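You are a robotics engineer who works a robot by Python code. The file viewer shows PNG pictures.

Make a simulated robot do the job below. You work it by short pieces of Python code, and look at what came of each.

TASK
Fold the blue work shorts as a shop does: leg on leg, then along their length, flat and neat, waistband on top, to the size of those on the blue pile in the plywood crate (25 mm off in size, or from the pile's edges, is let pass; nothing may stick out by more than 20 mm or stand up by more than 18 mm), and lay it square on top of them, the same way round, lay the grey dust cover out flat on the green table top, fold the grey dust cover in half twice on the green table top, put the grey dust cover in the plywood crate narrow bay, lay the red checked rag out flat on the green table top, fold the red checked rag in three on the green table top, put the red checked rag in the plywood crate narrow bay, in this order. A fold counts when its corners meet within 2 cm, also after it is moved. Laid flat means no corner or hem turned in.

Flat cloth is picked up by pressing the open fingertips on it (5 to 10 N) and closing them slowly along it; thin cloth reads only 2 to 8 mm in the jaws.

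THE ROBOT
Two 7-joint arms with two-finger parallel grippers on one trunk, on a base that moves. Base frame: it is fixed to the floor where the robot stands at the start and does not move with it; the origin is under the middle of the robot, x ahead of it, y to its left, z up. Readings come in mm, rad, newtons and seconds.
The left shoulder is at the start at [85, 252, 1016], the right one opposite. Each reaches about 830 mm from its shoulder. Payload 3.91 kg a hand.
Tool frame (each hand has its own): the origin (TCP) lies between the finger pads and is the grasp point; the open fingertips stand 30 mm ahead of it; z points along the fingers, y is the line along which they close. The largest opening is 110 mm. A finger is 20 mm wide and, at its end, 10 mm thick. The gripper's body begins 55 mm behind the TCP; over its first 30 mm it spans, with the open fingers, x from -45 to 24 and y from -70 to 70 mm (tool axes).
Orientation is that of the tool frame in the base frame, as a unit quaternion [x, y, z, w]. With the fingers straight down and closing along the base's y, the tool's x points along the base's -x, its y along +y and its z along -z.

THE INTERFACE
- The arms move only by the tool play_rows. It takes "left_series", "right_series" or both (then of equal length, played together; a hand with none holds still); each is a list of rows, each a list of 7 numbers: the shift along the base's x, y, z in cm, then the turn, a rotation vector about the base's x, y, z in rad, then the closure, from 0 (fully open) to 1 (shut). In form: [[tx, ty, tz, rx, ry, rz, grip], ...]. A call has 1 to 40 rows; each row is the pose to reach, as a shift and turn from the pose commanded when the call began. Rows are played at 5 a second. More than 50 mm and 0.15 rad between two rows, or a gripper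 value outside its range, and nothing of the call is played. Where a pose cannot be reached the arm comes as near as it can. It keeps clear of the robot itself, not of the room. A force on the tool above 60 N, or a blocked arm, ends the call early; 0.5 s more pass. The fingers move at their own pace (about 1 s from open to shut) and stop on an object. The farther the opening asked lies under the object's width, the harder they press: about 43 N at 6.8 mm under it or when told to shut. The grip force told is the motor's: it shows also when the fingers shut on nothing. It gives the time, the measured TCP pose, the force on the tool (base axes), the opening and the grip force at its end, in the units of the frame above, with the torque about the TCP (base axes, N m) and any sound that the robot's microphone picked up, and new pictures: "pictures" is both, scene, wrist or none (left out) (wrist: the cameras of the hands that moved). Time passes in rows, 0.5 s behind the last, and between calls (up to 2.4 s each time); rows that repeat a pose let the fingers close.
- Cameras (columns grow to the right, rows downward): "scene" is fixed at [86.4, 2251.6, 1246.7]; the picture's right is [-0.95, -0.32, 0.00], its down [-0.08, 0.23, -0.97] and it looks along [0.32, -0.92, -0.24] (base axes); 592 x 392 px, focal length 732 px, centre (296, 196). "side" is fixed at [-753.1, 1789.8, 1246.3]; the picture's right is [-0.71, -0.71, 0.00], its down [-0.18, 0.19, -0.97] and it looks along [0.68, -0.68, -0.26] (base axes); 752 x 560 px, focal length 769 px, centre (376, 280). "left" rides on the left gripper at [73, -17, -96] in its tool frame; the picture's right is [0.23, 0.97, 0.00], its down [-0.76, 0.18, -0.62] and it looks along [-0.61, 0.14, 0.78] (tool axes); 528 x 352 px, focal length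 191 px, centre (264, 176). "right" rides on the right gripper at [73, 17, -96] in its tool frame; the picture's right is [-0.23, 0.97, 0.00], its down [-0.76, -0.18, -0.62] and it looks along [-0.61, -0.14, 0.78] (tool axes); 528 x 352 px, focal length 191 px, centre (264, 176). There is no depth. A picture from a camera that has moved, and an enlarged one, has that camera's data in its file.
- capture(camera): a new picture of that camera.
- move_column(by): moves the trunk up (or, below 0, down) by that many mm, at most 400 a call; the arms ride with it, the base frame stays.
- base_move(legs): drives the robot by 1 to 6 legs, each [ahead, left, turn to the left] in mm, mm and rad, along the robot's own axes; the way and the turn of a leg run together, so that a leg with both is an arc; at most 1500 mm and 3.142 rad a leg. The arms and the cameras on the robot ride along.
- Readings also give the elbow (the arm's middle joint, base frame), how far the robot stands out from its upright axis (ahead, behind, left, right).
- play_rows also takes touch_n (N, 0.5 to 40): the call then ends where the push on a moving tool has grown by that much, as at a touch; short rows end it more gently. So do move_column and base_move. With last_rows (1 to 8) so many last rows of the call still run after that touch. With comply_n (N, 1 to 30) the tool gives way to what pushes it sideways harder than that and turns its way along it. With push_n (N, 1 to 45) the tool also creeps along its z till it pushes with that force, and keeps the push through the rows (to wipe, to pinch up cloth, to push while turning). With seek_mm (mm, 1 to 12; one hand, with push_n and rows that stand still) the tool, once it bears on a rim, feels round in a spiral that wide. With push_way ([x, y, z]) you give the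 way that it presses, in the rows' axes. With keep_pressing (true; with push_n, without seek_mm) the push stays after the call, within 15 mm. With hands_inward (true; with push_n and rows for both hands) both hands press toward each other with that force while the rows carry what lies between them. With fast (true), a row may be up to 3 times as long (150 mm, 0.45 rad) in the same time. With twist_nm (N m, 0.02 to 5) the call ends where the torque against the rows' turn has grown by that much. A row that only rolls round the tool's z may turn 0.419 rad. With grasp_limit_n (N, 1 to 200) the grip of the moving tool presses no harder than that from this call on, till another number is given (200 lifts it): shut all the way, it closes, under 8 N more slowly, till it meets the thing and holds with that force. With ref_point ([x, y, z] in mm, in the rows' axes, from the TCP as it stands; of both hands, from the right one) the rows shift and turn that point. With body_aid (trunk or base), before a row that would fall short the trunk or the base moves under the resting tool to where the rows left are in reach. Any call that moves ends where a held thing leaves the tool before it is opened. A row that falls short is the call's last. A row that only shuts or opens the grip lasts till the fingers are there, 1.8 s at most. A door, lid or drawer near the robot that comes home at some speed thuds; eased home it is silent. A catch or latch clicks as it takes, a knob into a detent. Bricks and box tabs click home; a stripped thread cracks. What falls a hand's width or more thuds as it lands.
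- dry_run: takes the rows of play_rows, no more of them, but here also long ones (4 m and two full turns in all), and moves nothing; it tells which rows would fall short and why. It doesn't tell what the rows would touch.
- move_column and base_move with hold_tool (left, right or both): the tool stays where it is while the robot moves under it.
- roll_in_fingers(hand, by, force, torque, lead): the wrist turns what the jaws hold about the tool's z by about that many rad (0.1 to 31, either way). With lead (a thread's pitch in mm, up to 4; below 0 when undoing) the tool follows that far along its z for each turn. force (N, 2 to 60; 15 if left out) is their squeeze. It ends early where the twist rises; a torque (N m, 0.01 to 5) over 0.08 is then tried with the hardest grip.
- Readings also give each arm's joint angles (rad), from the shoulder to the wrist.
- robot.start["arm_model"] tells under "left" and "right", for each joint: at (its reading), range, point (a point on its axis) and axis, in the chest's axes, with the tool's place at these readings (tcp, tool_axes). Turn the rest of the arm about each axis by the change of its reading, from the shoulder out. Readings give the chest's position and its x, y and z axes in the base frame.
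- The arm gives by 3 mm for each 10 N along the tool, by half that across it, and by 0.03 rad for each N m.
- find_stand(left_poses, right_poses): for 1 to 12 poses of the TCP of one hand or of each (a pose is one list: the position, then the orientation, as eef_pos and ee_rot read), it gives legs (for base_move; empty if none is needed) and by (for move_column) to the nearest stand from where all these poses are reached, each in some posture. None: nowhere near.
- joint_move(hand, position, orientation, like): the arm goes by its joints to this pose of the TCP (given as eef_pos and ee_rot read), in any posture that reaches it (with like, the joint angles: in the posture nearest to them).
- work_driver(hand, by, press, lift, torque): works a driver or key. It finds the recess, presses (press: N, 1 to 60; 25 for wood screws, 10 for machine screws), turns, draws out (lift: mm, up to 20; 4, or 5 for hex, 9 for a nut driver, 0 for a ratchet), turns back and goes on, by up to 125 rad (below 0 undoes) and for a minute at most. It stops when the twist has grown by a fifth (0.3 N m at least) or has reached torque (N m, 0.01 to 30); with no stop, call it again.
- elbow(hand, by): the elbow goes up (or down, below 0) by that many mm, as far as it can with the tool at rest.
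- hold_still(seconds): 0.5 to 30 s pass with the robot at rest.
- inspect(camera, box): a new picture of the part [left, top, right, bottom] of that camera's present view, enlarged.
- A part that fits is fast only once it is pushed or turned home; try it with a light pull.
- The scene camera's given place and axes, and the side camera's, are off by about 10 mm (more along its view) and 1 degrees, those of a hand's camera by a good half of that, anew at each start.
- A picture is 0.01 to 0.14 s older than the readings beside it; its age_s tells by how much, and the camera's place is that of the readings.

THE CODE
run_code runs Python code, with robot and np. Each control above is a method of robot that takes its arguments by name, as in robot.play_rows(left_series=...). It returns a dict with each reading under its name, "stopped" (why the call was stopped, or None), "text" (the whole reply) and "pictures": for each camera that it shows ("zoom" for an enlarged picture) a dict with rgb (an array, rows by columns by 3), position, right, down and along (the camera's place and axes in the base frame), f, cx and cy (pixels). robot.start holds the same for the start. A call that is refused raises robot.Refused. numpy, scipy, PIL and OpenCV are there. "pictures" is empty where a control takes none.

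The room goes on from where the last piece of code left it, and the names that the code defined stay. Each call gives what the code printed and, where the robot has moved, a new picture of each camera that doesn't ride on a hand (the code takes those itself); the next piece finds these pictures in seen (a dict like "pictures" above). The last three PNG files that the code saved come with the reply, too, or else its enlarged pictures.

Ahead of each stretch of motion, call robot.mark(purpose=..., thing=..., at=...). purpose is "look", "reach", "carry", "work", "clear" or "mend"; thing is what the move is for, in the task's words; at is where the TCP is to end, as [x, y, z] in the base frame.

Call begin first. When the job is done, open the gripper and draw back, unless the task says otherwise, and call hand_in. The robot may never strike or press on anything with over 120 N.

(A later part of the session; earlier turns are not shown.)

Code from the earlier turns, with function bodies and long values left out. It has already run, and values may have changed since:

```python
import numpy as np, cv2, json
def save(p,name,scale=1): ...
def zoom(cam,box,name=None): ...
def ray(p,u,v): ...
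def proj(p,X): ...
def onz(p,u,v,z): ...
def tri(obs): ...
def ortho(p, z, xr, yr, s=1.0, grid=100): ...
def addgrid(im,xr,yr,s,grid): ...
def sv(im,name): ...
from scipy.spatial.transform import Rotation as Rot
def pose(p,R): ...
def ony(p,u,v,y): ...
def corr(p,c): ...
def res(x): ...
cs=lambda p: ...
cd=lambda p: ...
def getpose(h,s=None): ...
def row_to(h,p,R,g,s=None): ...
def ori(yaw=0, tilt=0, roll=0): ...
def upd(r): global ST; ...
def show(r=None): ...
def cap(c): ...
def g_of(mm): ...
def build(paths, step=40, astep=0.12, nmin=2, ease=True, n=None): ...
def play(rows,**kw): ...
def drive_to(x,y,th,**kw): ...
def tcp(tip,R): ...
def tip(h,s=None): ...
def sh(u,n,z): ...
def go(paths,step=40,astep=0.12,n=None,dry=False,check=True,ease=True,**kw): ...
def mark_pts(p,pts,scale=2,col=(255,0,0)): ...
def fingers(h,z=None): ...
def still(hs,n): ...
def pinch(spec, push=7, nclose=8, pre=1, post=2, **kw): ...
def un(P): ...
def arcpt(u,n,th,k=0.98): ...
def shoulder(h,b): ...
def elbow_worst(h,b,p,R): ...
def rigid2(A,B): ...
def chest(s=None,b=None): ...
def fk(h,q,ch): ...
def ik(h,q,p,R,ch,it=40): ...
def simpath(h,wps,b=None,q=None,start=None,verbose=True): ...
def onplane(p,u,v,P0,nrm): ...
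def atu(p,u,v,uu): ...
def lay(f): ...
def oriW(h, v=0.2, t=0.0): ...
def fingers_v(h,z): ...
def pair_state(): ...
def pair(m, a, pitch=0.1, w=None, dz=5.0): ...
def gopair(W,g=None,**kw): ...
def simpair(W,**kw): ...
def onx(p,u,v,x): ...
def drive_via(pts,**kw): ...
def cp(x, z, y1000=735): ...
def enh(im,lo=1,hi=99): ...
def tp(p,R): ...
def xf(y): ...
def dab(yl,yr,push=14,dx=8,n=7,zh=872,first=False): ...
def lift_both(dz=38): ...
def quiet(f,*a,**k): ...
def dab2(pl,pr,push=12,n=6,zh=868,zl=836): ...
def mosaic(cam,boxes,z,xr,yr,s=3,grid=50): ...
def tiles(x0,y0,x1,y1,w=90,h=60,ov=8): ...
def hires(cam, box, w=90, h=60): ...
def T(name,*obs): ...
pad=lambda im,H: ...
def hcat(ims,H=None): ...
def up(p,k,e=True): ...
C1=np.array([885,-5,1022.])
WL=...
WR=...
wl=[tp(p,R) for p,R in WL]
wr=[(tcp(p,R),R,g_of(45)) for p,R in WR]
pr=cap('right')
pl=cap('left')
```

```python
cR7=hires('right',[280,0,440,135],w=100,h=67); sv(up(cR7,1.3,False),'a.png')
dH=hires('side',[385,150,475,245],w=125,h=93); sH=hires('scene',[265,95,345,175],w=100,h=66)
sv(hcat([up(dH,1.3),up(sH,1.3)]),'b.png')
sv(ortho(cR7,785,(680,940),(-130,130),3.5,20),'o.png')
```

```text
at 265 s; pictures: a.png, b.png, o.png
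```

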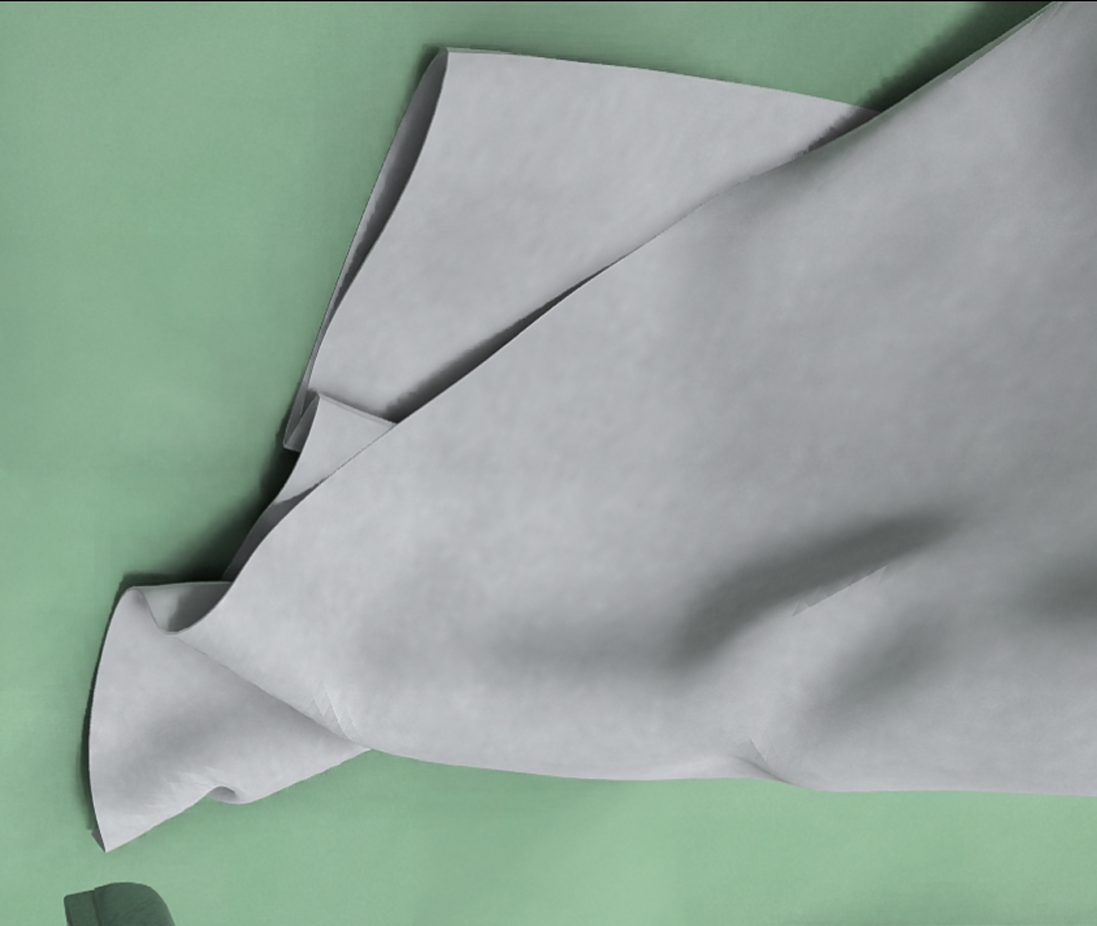

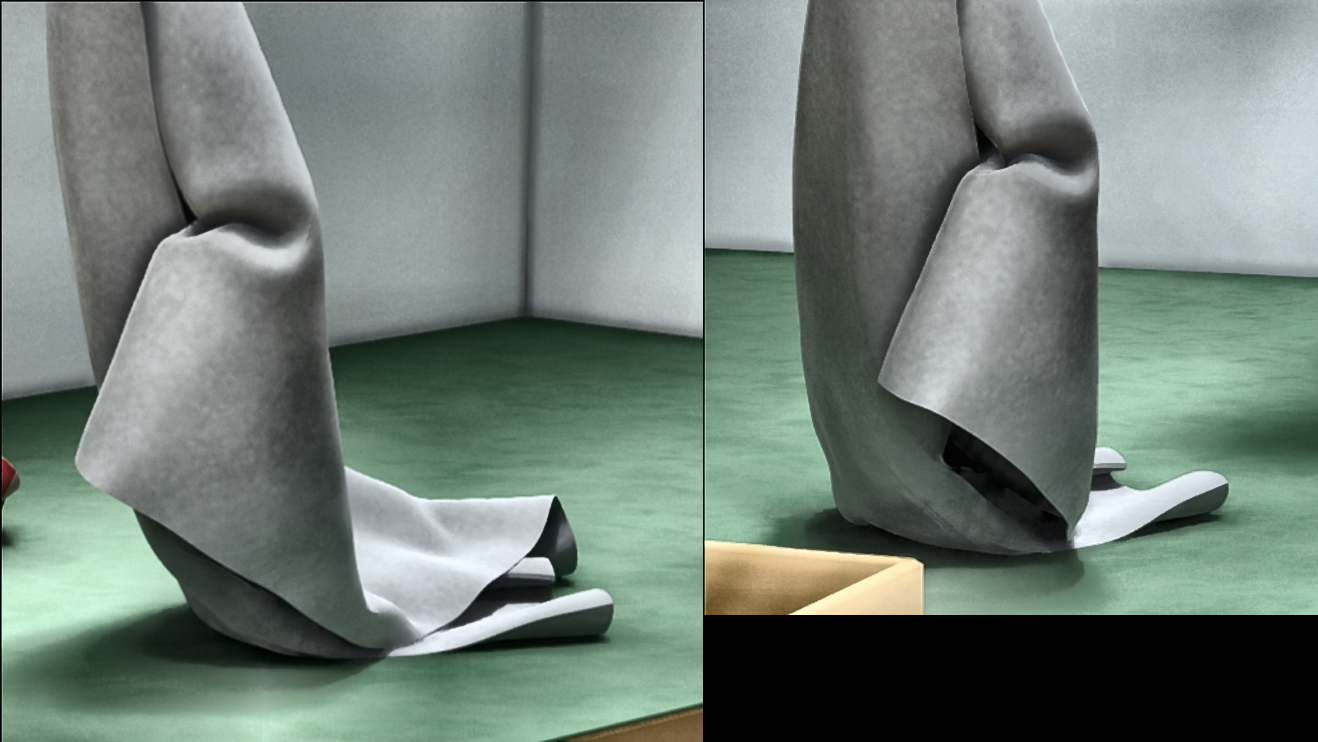

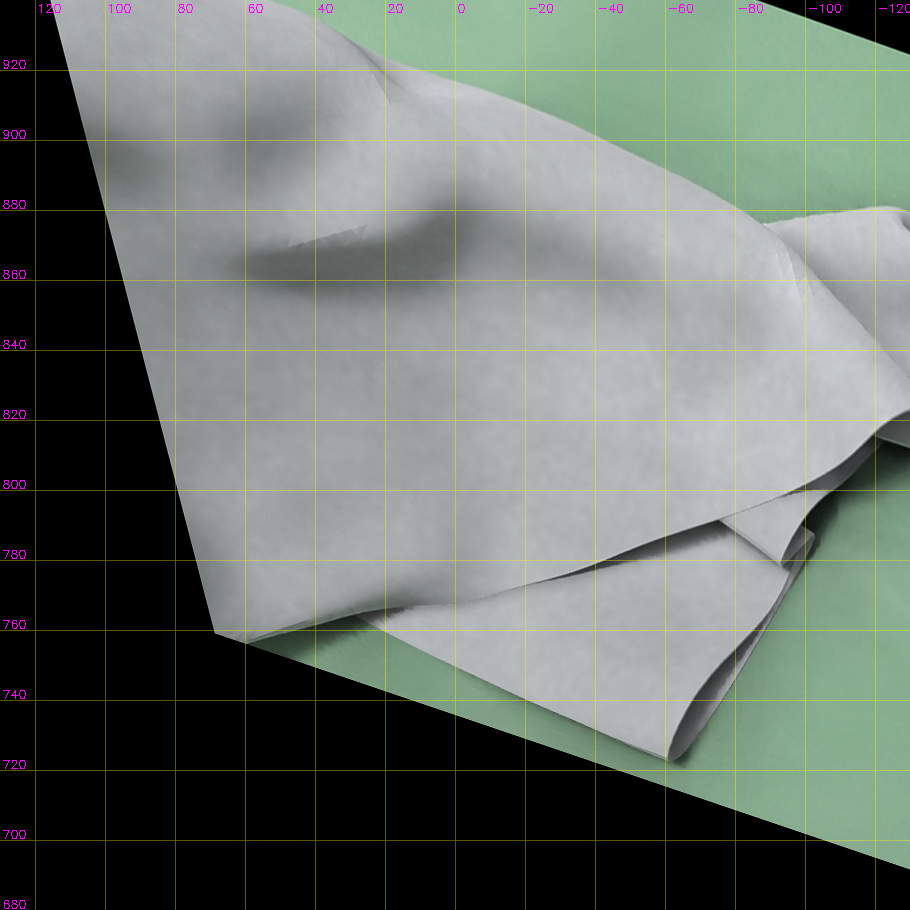

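```python
S=cs(sH); D=cd(dH); o=up(dH,1.3).shape[1]; print(o)
T('C2',(S,1.3,878-o,382),(D,1.3,77,465))
T('kink',(S,1.3,965-o,175),(D,1.3,160,240))
T('kink2',(S,1.3,1000-o,165),(D,1.3,197,225))
T('low',(S,1.3,1070-o,540),(D,1.3,370,645))
T('mid',(S,1.3,945-o,417),(D,1.3,165,520))
T('bend',(S,1.3,1227-o,485),(D,1.3,612,600),(cR7,1.3,447,48))
print(tip('left'))
c=hires('left',[100,0,330,150],w=132,h=88); sv(up(c,1.2),'a.png')
```

```text
703
C2 (array([809.6, 150.1, 866.4]), [1.9, 1.9])
kink (array([776.4, 141.3, 952.2]), [0.1, 0.1])
kink2 (array([764. , 134.6, 957.1]), [1.3, 1.3])
low (array([764.3,  30.4, 784.6]), [0.2, 0.2])
mid (array([790.6, 120.9, 846.3]), [4.1, 4.1])
bend (array([721.1, -64.3, 795. ]), [1.3, 1.3, 0.3])
[ 786.316  165.194 1143.182]
at 265 s; pictures: a.png
```

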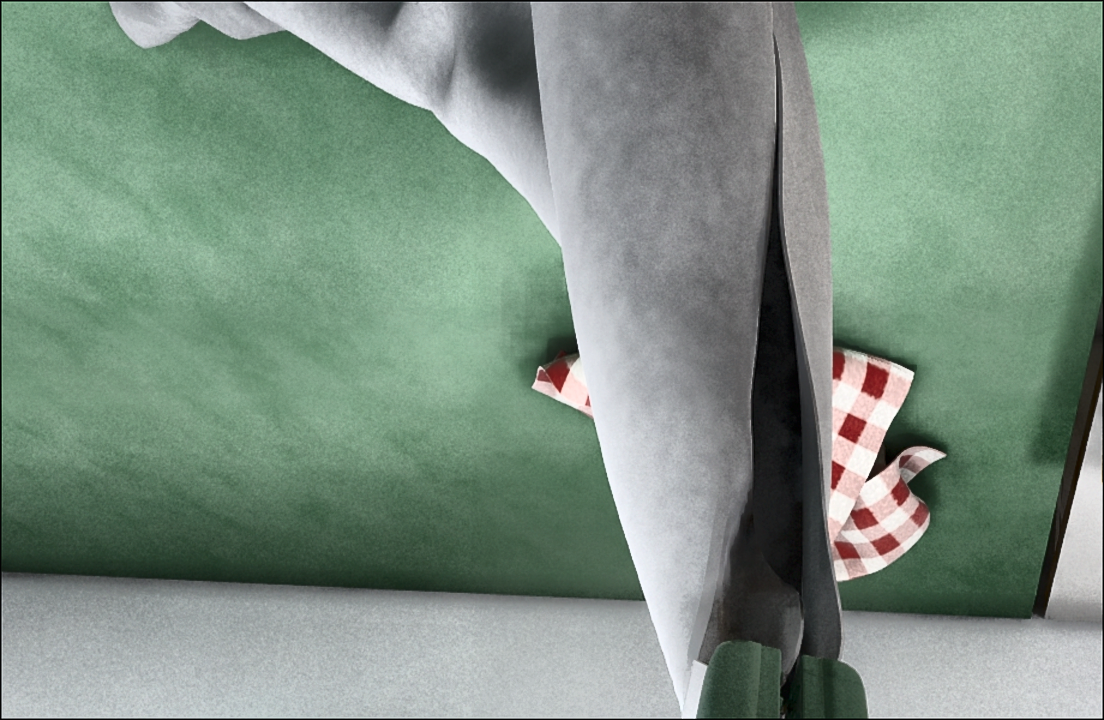

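```python
def oriw(heading,pitch,rollz):
    # fingers toward heading, pitched from straight down; rollz: yaw of the hand when vertical
    return Rot.from_rotvec(pitch*np.array([np.sin(heading),-np.cos(heading),0]))*ori(rollz)
print(oriw(0,0.5,0).apply([0,0,1]), oriw(1.05,1.15,-2.09).apply([0,0,1]), oriw(1.05,1.15,-2.09).apply([1,0,0]))
WL=[([795,110,1270],oriw(-0.3,0.5,-0.5)),([805,60,1400],oriw(-0.4,0.45,-1.3)),([810,50,1410],oriw(-0.4,0.4,-3.2))]
WR=[([745,-230,1080],oriw(1.05,0.25,-0.6)),([745,-215,1130],oriw(1.05,0.6,-1.2)),([745,-165,1150],oriw(1.15,1.1,-2.0))]
wl=[tp(p,R) for p,R in WL]; wr=[(tcp(p,R),R,g_of(45)) for p,R in WR]
simpath('left',[(p,R) for p,R,g in wl]); simpath('right',[(p,R) for p,R,g in wr])
go({'left':wl,'right':wr},step=30,astep=0.13,dry=True)
```

```text
[ 0.479  0.    -0.878] [ 0.454  0.792 -0.408] [0.202 0.355 0.913]
left q [ 2.07  0.45 -0.93  1.37  1.52 -2.07 -2.24] min margin -0.06 j6 err 0 elbow [ 622.  258. 1383.] min y 258 z 1214
right q [ 1.43  0.96 -1.28  2.25 -1.82  0.63  0.19] min margin 0.26 j4 err 0 elbow [ 543. -624. 1207.] min y -624 z 1207
DRY 30 every row is in reach
at 265 s; pictures: scene, side
```

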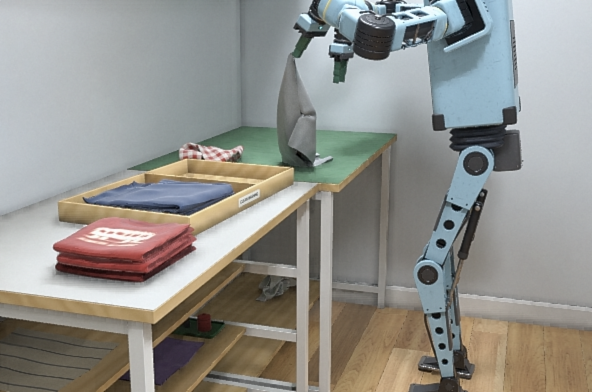

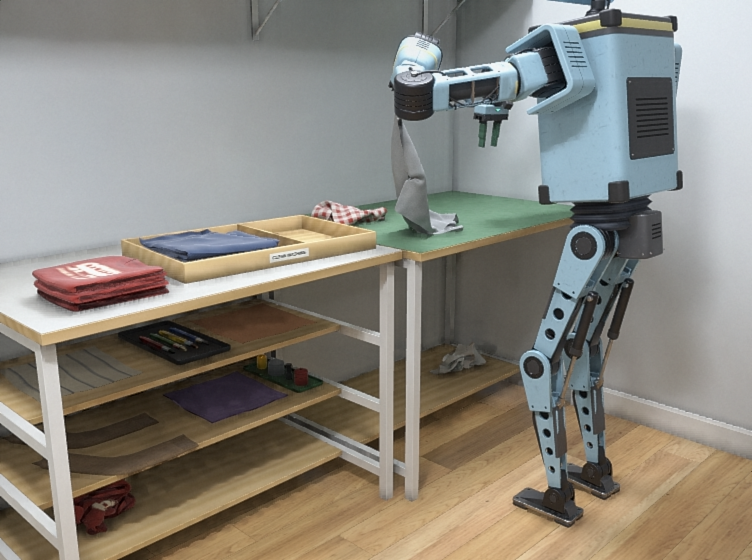

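```python
WL[2]=([810,50,1408],oriw(-0.4,0.47,-3.15)); wl=[tp(p,R) for p,R in WL]
robot.mark(purpose='reach',thing='grey dust cover',at=[float(v) for v in wr[-1][0]])
go({'left':wl,'right':wr},step=30,astep=0.13)
```

```text
stopped: None | base [328.1, -116.7, -0.0] chest [316.7, -115.6, 1260.0] out [510.0, 280.0, 490.0, 580.0]
left [797.7, 55.0, 1434.2] z [ 0.42 -0.18 -0.89] y [-0.05 -0.98  0.17] F [0.5, 0.0, -0.8] open 1.8 gf 42.9 elb [589.7, 292.0, 1410.2] q [ 2.22  0.57 -1.22  1.46  1.7  -1.83 -2.18]
right [734.5, -190.3, 1163.8] z [ 0.36  0.82 -0.45] y [ 0.91 -0.41 -0.01] F [0.5, -0.2, 0.0] open 45.0 gf 0.1 elb [543.0, -625.2, 1206.1] q [ 1.43  0.96 -1.27  2.25 -1.82  0.62  0.19]
at 271 s; pictures: scene, side
```

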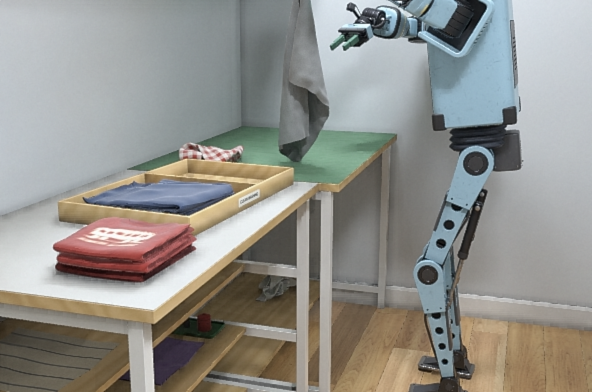

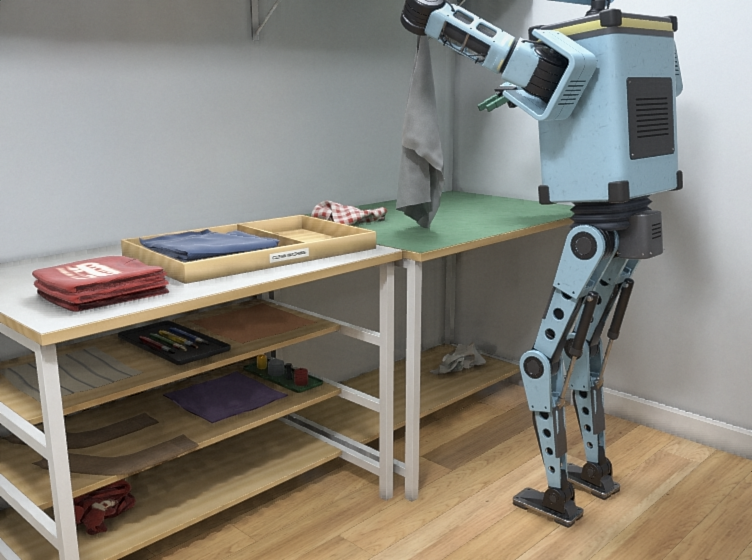

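```python
pr=cap('right'); sv(up(pr,2,False),'h.png')
sH=hires('scene',[245,0,345,160],w=148,h=98); dH=hires('side',[375,40,475,230],w=188,h=140)
sv(hcat([up(sH,1.4),up(dH,1.3)]),'a.png'); print(up(sH,1.4).shape)
```

```text
(896, 560, 3)
at 272 s; pictures: h.png, a.png
```

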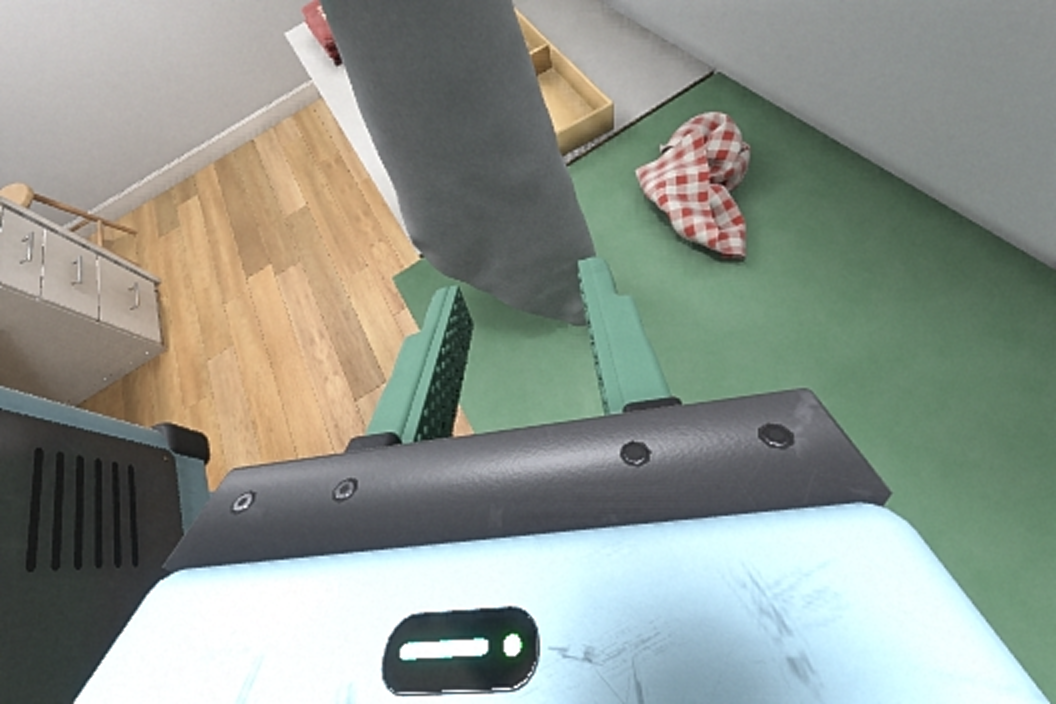

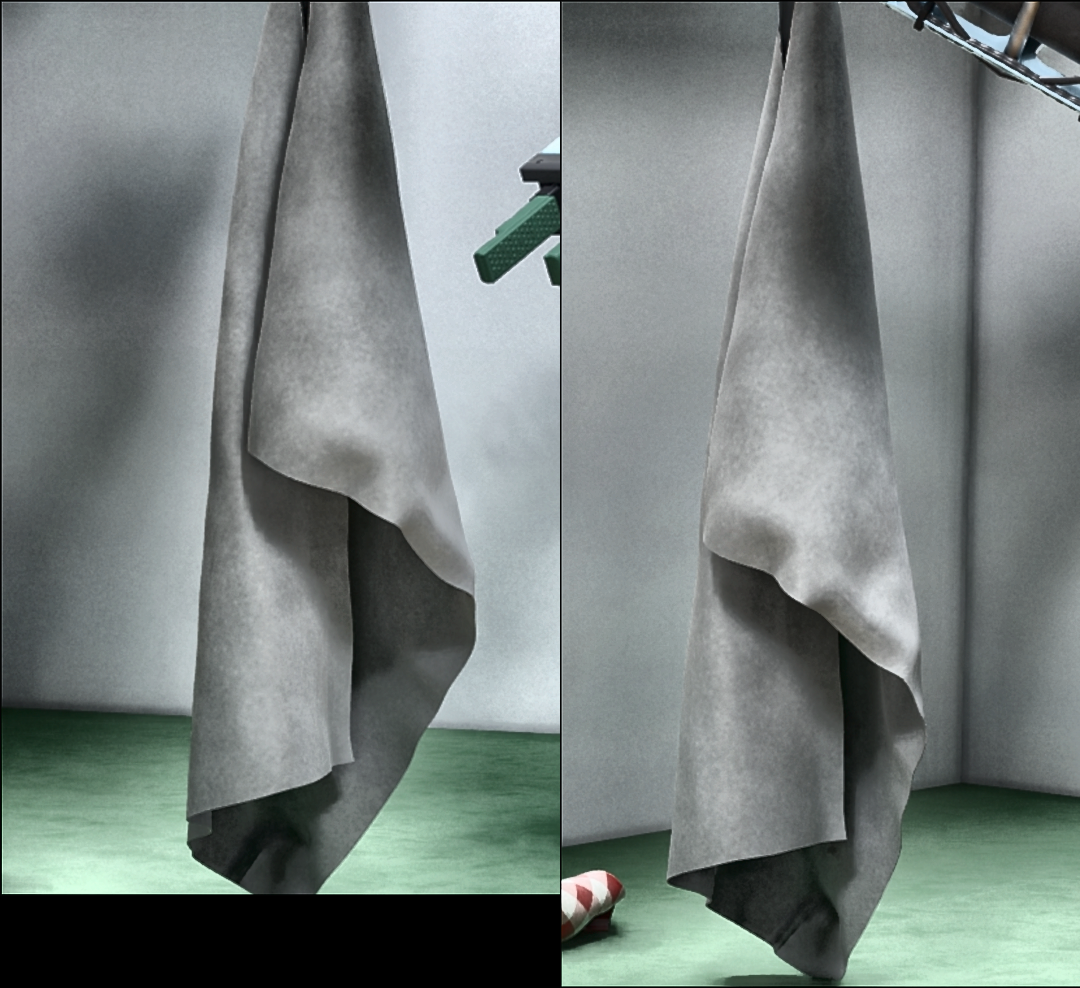

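```python
S=cs(sH); D=cd(dH); o=560
def TT(n,a,b,ks=1.4,kd=1.3): T(n,(S,ks,*a),(D,kd,b[0]-o,b[1]))
TT('C2',(248,452),(704,540)); TT('h2a',(348,496),(780,580)); TT('h2b',(400,527),(815,613)); TT('h2c',(473,595),(905,680))
TT('C1',(353,762),(846,838)); TT('h1a',(188,820),(668,880)); TT('slit',(305,55),(785,70))
print(tip('left'))
c=hires('left',[170,0,370,160],w=200,h=133); sv(up(c,1.8),'a.png')
```

```text
C2 (array([ 819. ,  109.4, 1057.3]), [3.2, 3.2])
h2a (array([ 761.6,  108.3, 1036.9]), [1.5, 1.5])
h2b (array([ 730. ,  114. , 1021.6]), [1.6, 1.6])
h2c (array([700. ,  71.1, 982.4]), [0.4, 0.4])
C1 (array([783.7,  22. , 877.8]), [0.4, 0.4])
h1a (array([859.5,  93.7, 851.5]), [0.9, 0.9])
slit (array([ 799.5,   70.3, 1291.6]), [18.9, 18.9])
[ 810.197   49.706 1407.446]
at 272 s; pictures: a.png
```

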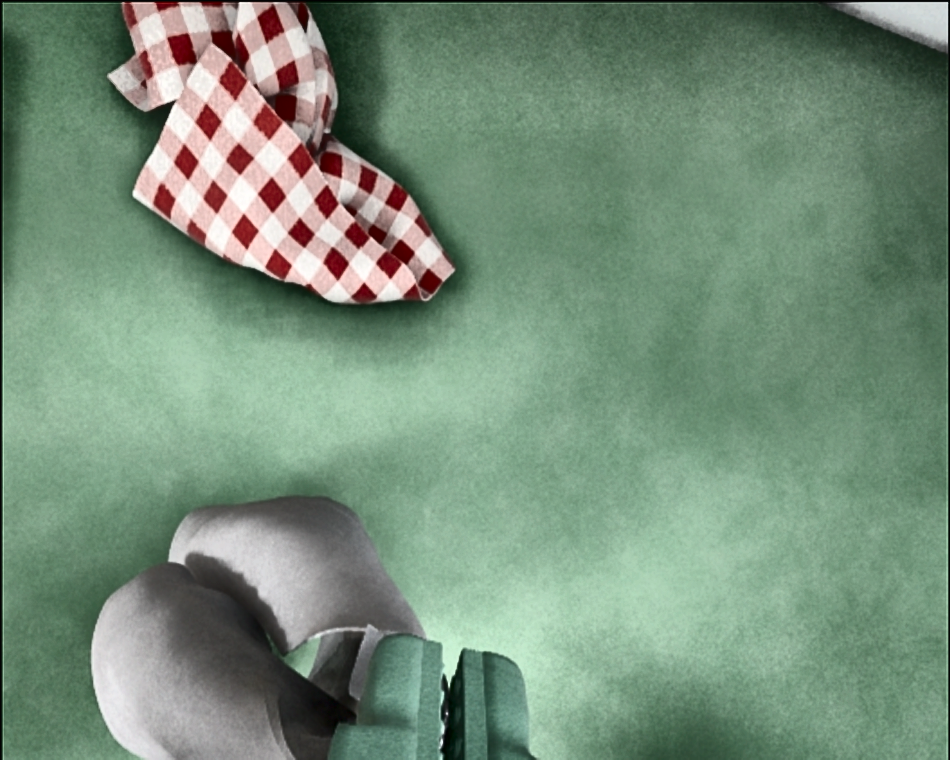

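```python
zt=getpose('left')[1].apply([0,0,1])
da=np.r_[0.08,0.12,0.14,0.14,[0.28]*13,0.22,0.16,0.1,0.05]; ang=np.cumsum(da); print(ang[-1])
dz=np.r_[0.5,1.3,2.2,2.8,[2.8]*(len(da)-4)]
rows=[[0,0,float(z),*map(float,-zt*a),1.0] for a,z in zip(ang,dz)]
print(robot.dry_run(left_series=rows)['text'])
robot.mark(purpose='mend',thing='grey dust cover',at=[798,55,1462])
r=play({'left_series':rows}); show()
```

```text
4.650000000000001
every row is in reach
stopped: None | base [328.1, -116.7, -0.0] chest [316.3, -115.6, 1260.4] out [500.0, 280.0, 480.0, 580.0]
left [797.5, 54.9, 1462.4] z [ 0.42 -0.17 -0.89] y [-0.9   0.03 -0.43] F [0.6, 0.0, -0.4] open 1.8 gf 42.7 elb [542.1, 287.1, 1474.1] q [ 2.53  0.56 -1.65  1.36  1.98 -1.64  2.37]
right [734.5, -190.2, 1163.8] z [ 0.36  0.82 -0.45] y [ 0.91 -0.41 -0.01] F [0.6, -0.1, 0.0] open 45.0 gf 0.0 elb [542.9, -625.8, 1210.0] q [ 1.44  0.96 -1.3   2.25 -1.82  0.61  0.19]
at 277 s; pictures: scene, side
```

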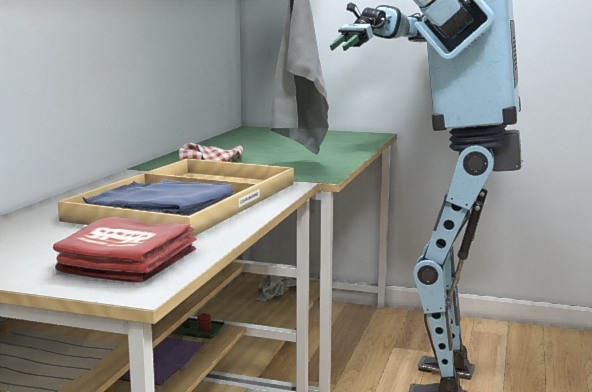

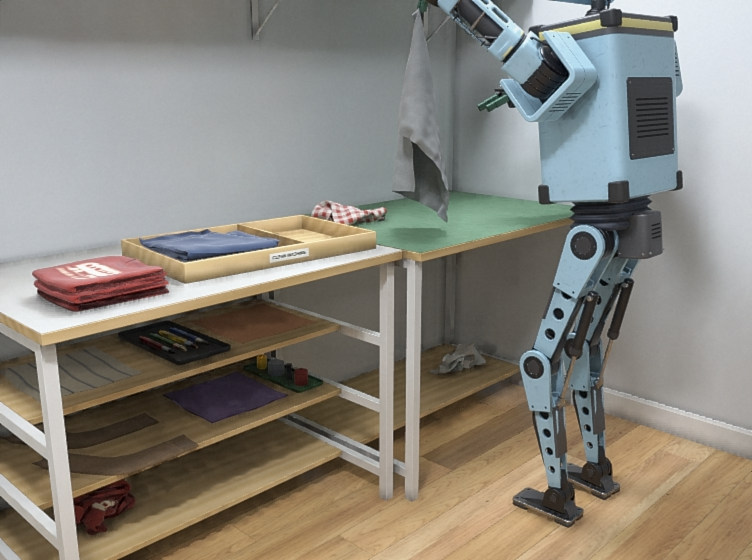

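```python
pr=cap('right'); sv(up(pr,2,False),'h.png')
sH=hires('scene',[245,0,345,160],w=148,h=98); dH=hires('side',[375,40,475,230],w=188,h=140)
sv(hcat([up(sH,1.4),up(dH,1.3)]),'a.png'); print(up(sH,1.4).shape)
```

```text
(896, 560, 3)
at 280 s; pictures: h.png, a.png
```

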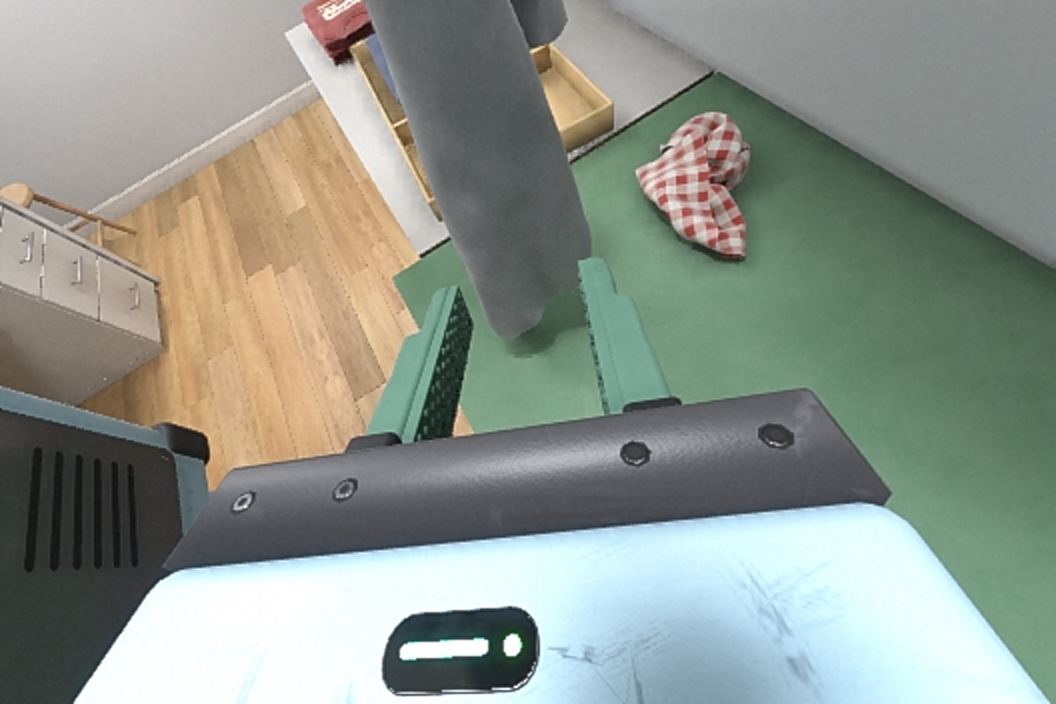

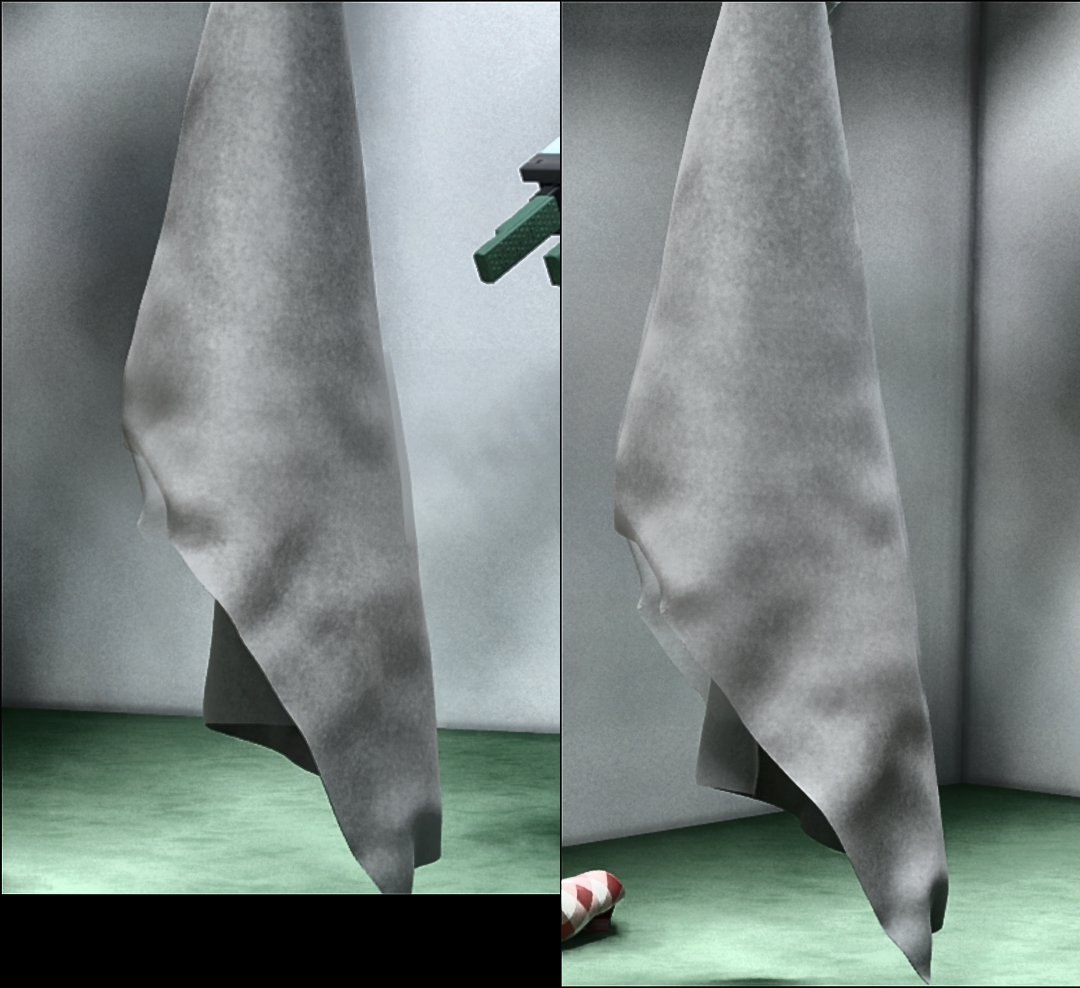

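```python
ims=[]
for i in range(4):
    r=robot.capture(camera='scene'); p=r['pictures']['scene']; print(r.get('clock')); ims.append(cv2.resize(p['rgb'][0:170,245:355],None,fx=2.5,fy=2.5,interpolation=cv2.INTER_CUBIC))
sv(hcat(ims),'b.png')
pr=cap('right'); sv(up(pr,2,False),'h.png')
sH=zoom('scene',[190,0,430,160]); dH=zoom('side',[300,40,555,230])
sv(hcat([up(sH,1.4),up(dH,1.0)]),'a.png')
```

```text
None
None
None
None
at 283 s; pictures: b.png, h.png, a.png
```

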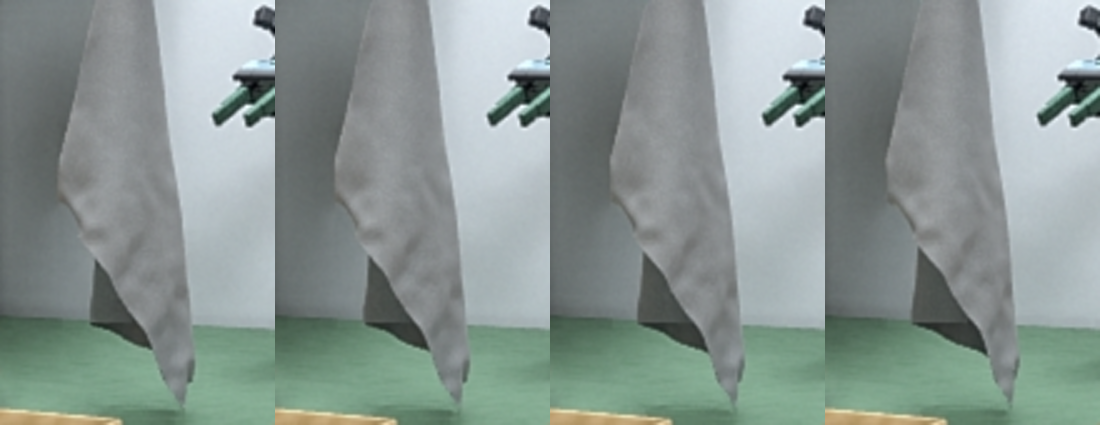

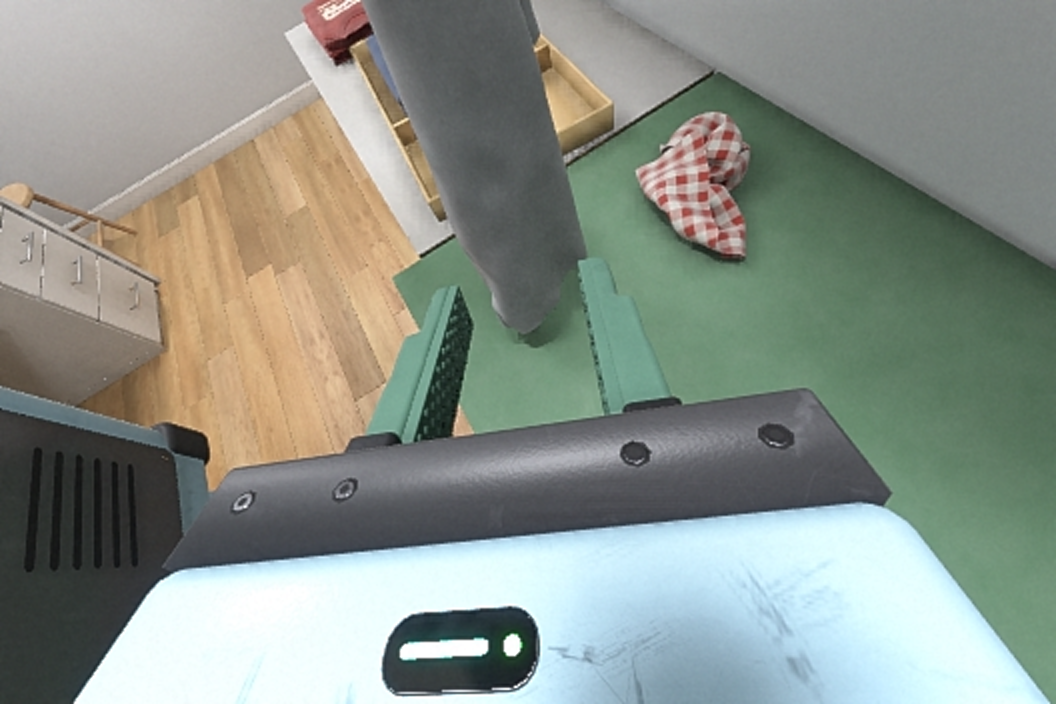

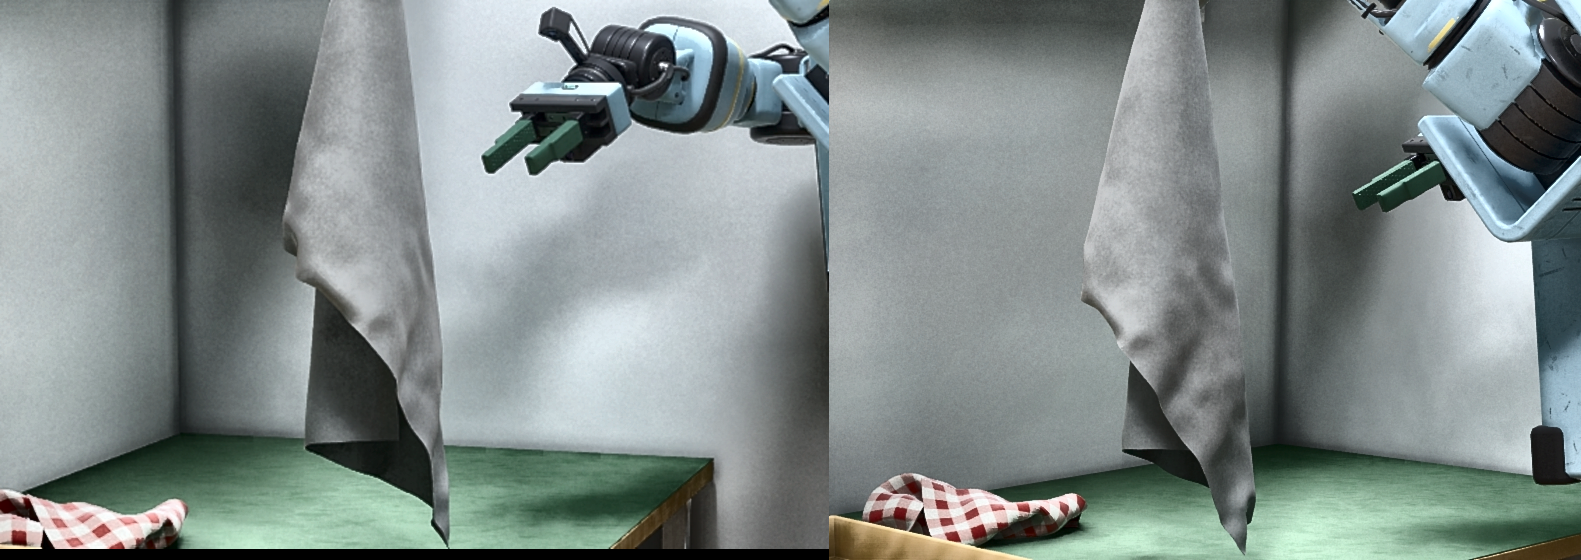

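```python
zt=getpose('left')[1].apply([0,0,1])
s=np.arange(1,17)/16; ang=-1.0*(0.5-0.5*np.cos(np.pi*np.clip(s/0.85,0,1))); dz=-4.2*np.clip((s-0.6)/0.4,0,1)
rows=[[0,0,float(z),*map(float,-zt*a),1.0] for a,z in zip(ang,dz)]
robot.mark(purpose='mend',thing='grey dust cover',at=[798,55,1420])
r=play({'left_series':rows}); show()
```

```text
stopped: None | base [328.1, -116.7, -0.0] chest [316.5, -115.4, 1260.3] out [490.0, 280.0, 490.0, 580.0]
left [798.1, 55.2, 1419.8] z [ 0.41 -0.17 -0.89] y [-0.4   0.85 -0.35] F [0.4, 0.6, -1.0] open 1.8 gf 43.1 elb [555.0, 306.0, 1446.1] q [ 2.42  0.62 -1.57  1.5   1.9  -1.61  1.45]
right [734.5, -190.1, 1163.8] z [ 0.36  0.82 -0.45] y [ 0.91 -0.41 -0.01] F [0.4, 0.0, 0.0] open 45.0 gf 0.0 elb [542.9, -625.8, 1210.0] q [ 1.44  0.97 -1.3   2.25 -1.82  0.61  0.19]
at 287 s; pictures: scene, side
```

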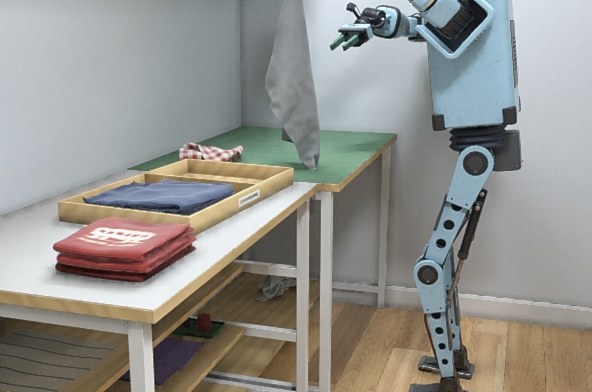

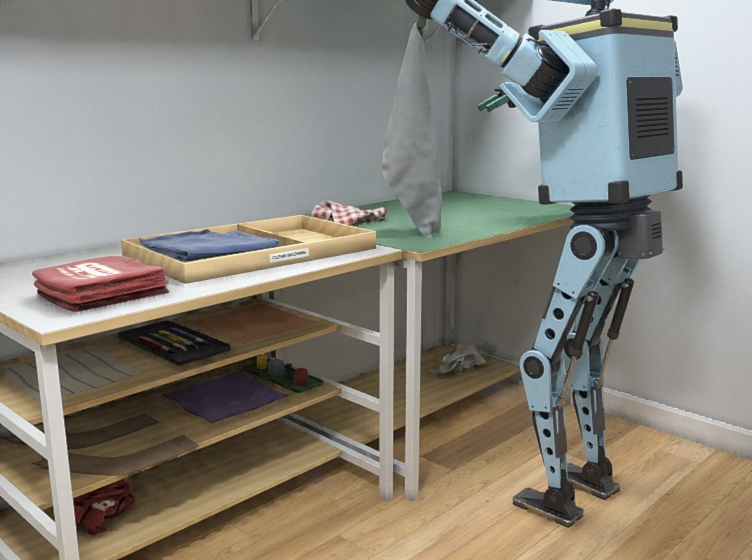

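```python
pr=cap('right'); sv(up(pr,2,False),'h.png')
sH=zoom('scene',[190,0,430,160]); dH=zoom('side',[300,40,555,230])
sv(hcat([up(sH,1.4),up(dH,1.0)]),'a.png')
```

```text
at 288 s; pictures: h.png, a.png
```

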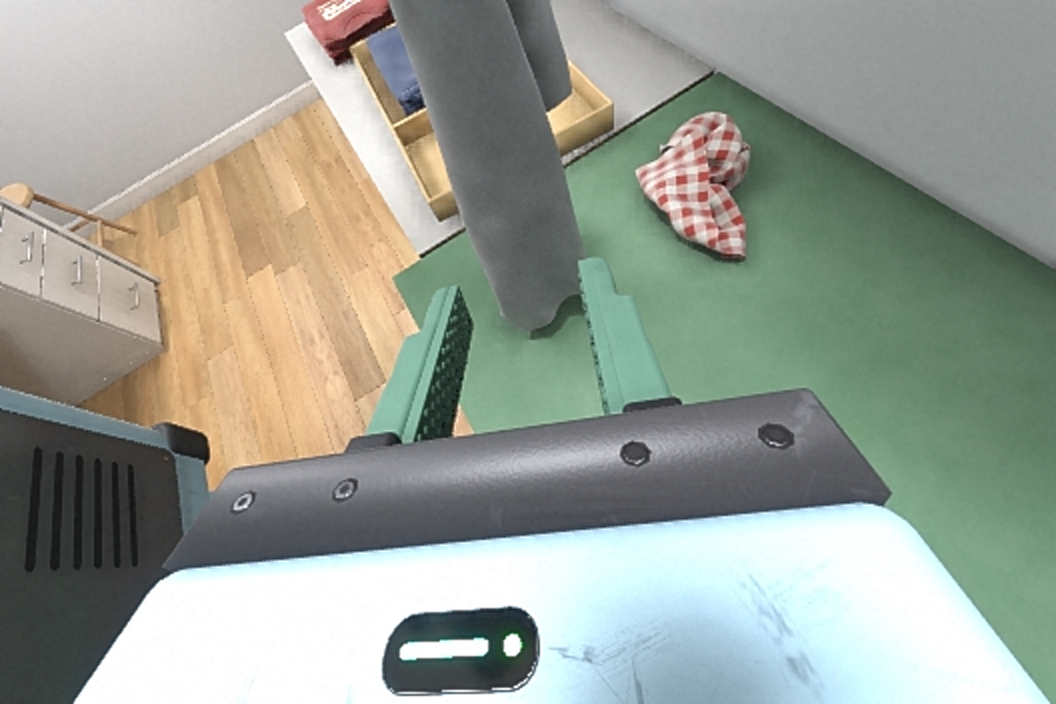

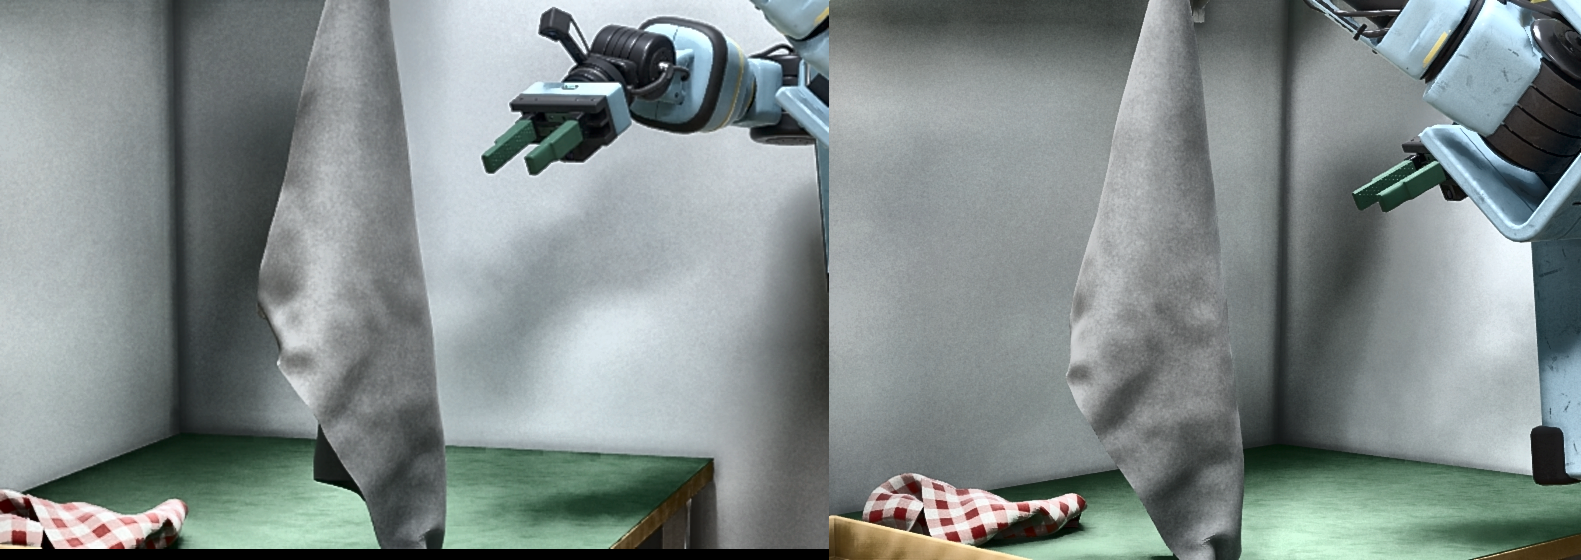

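```python
c=hires('right',[215,0,320,100],w=105,h=70); sv(up(c,1.6),'a.png'); cR8=c
pl=cap('left'); sv(up(pl,2),'h.png')
dT=zoom('side',[385,0,465,70]); sv(up(dT,1.2),'b.png')
```

```text
at 288 s; pictures: a.png, h.png, b.png
```

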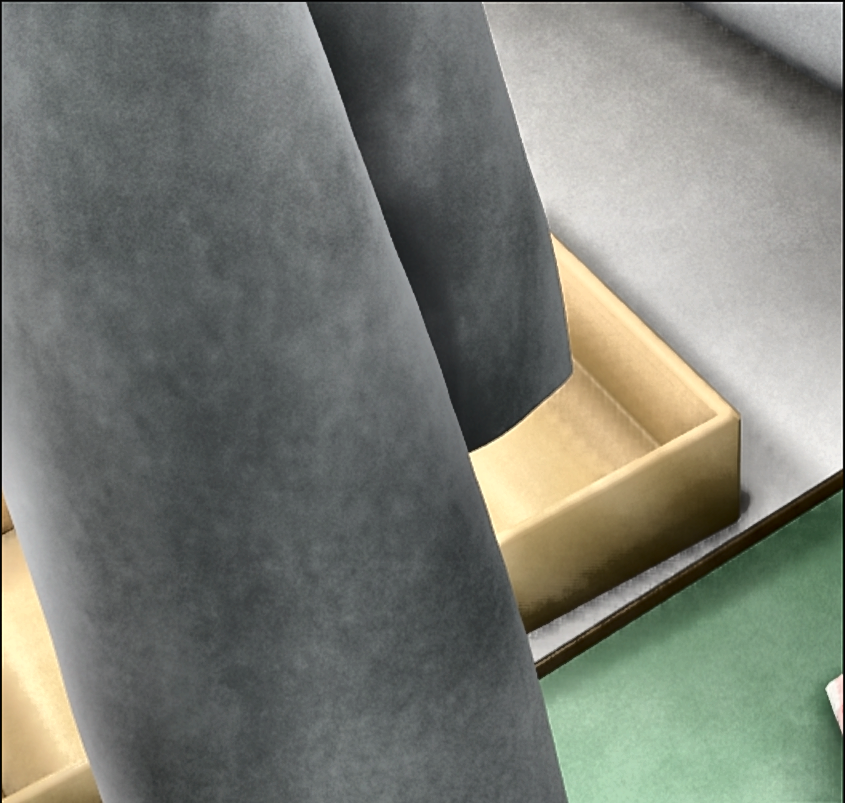

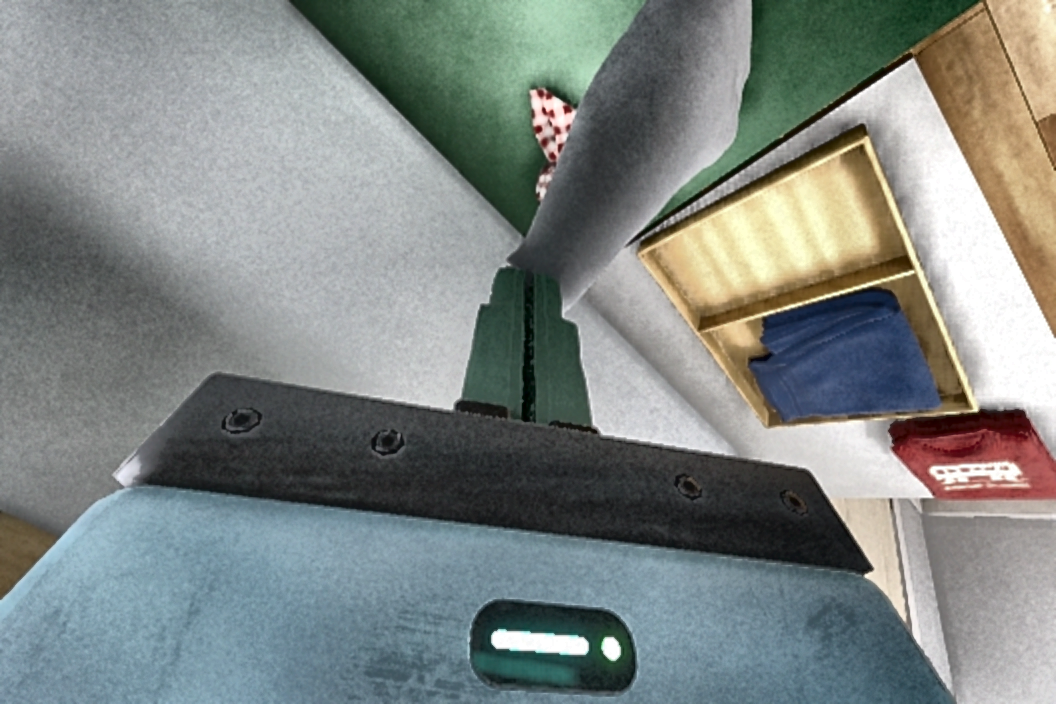

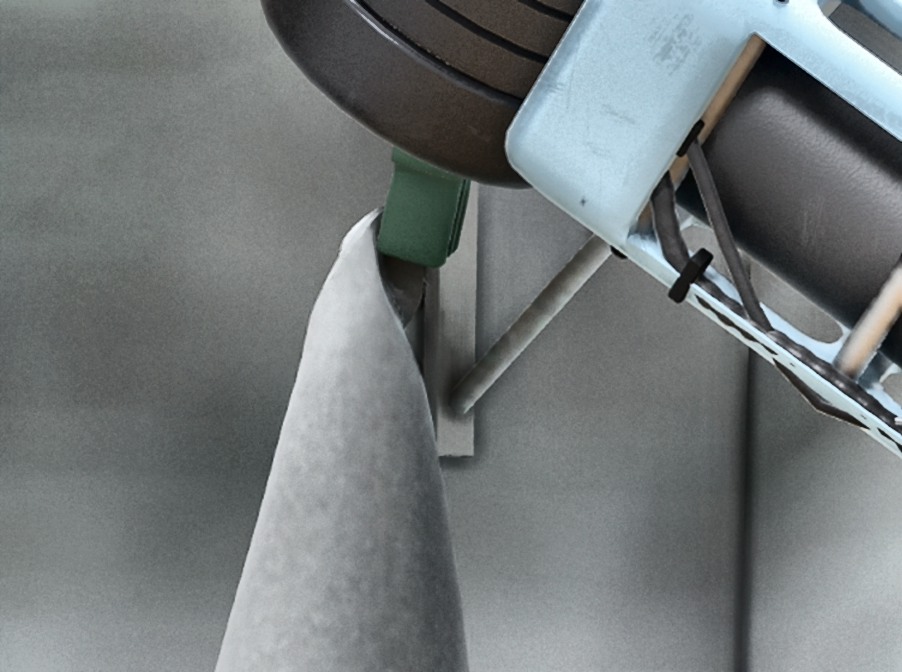

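```python
cR8=hires('right',[225,110,315,180],w=90,h=60)
sH=zoom('scene',[262,110,352,176]); dH=zoom('side',[385,175,470,245])
a=up(sH,1.3); b_=up(dH,1.0); print(a.shape,b_.shape)
sv(hcat([a,b_]),'a.png'); sv(up(cR8,1.8),'b.png')
```

```text
(510, 770, 3) (560, 752, 3)
at 288 s; pictures: a.png, b.png
```

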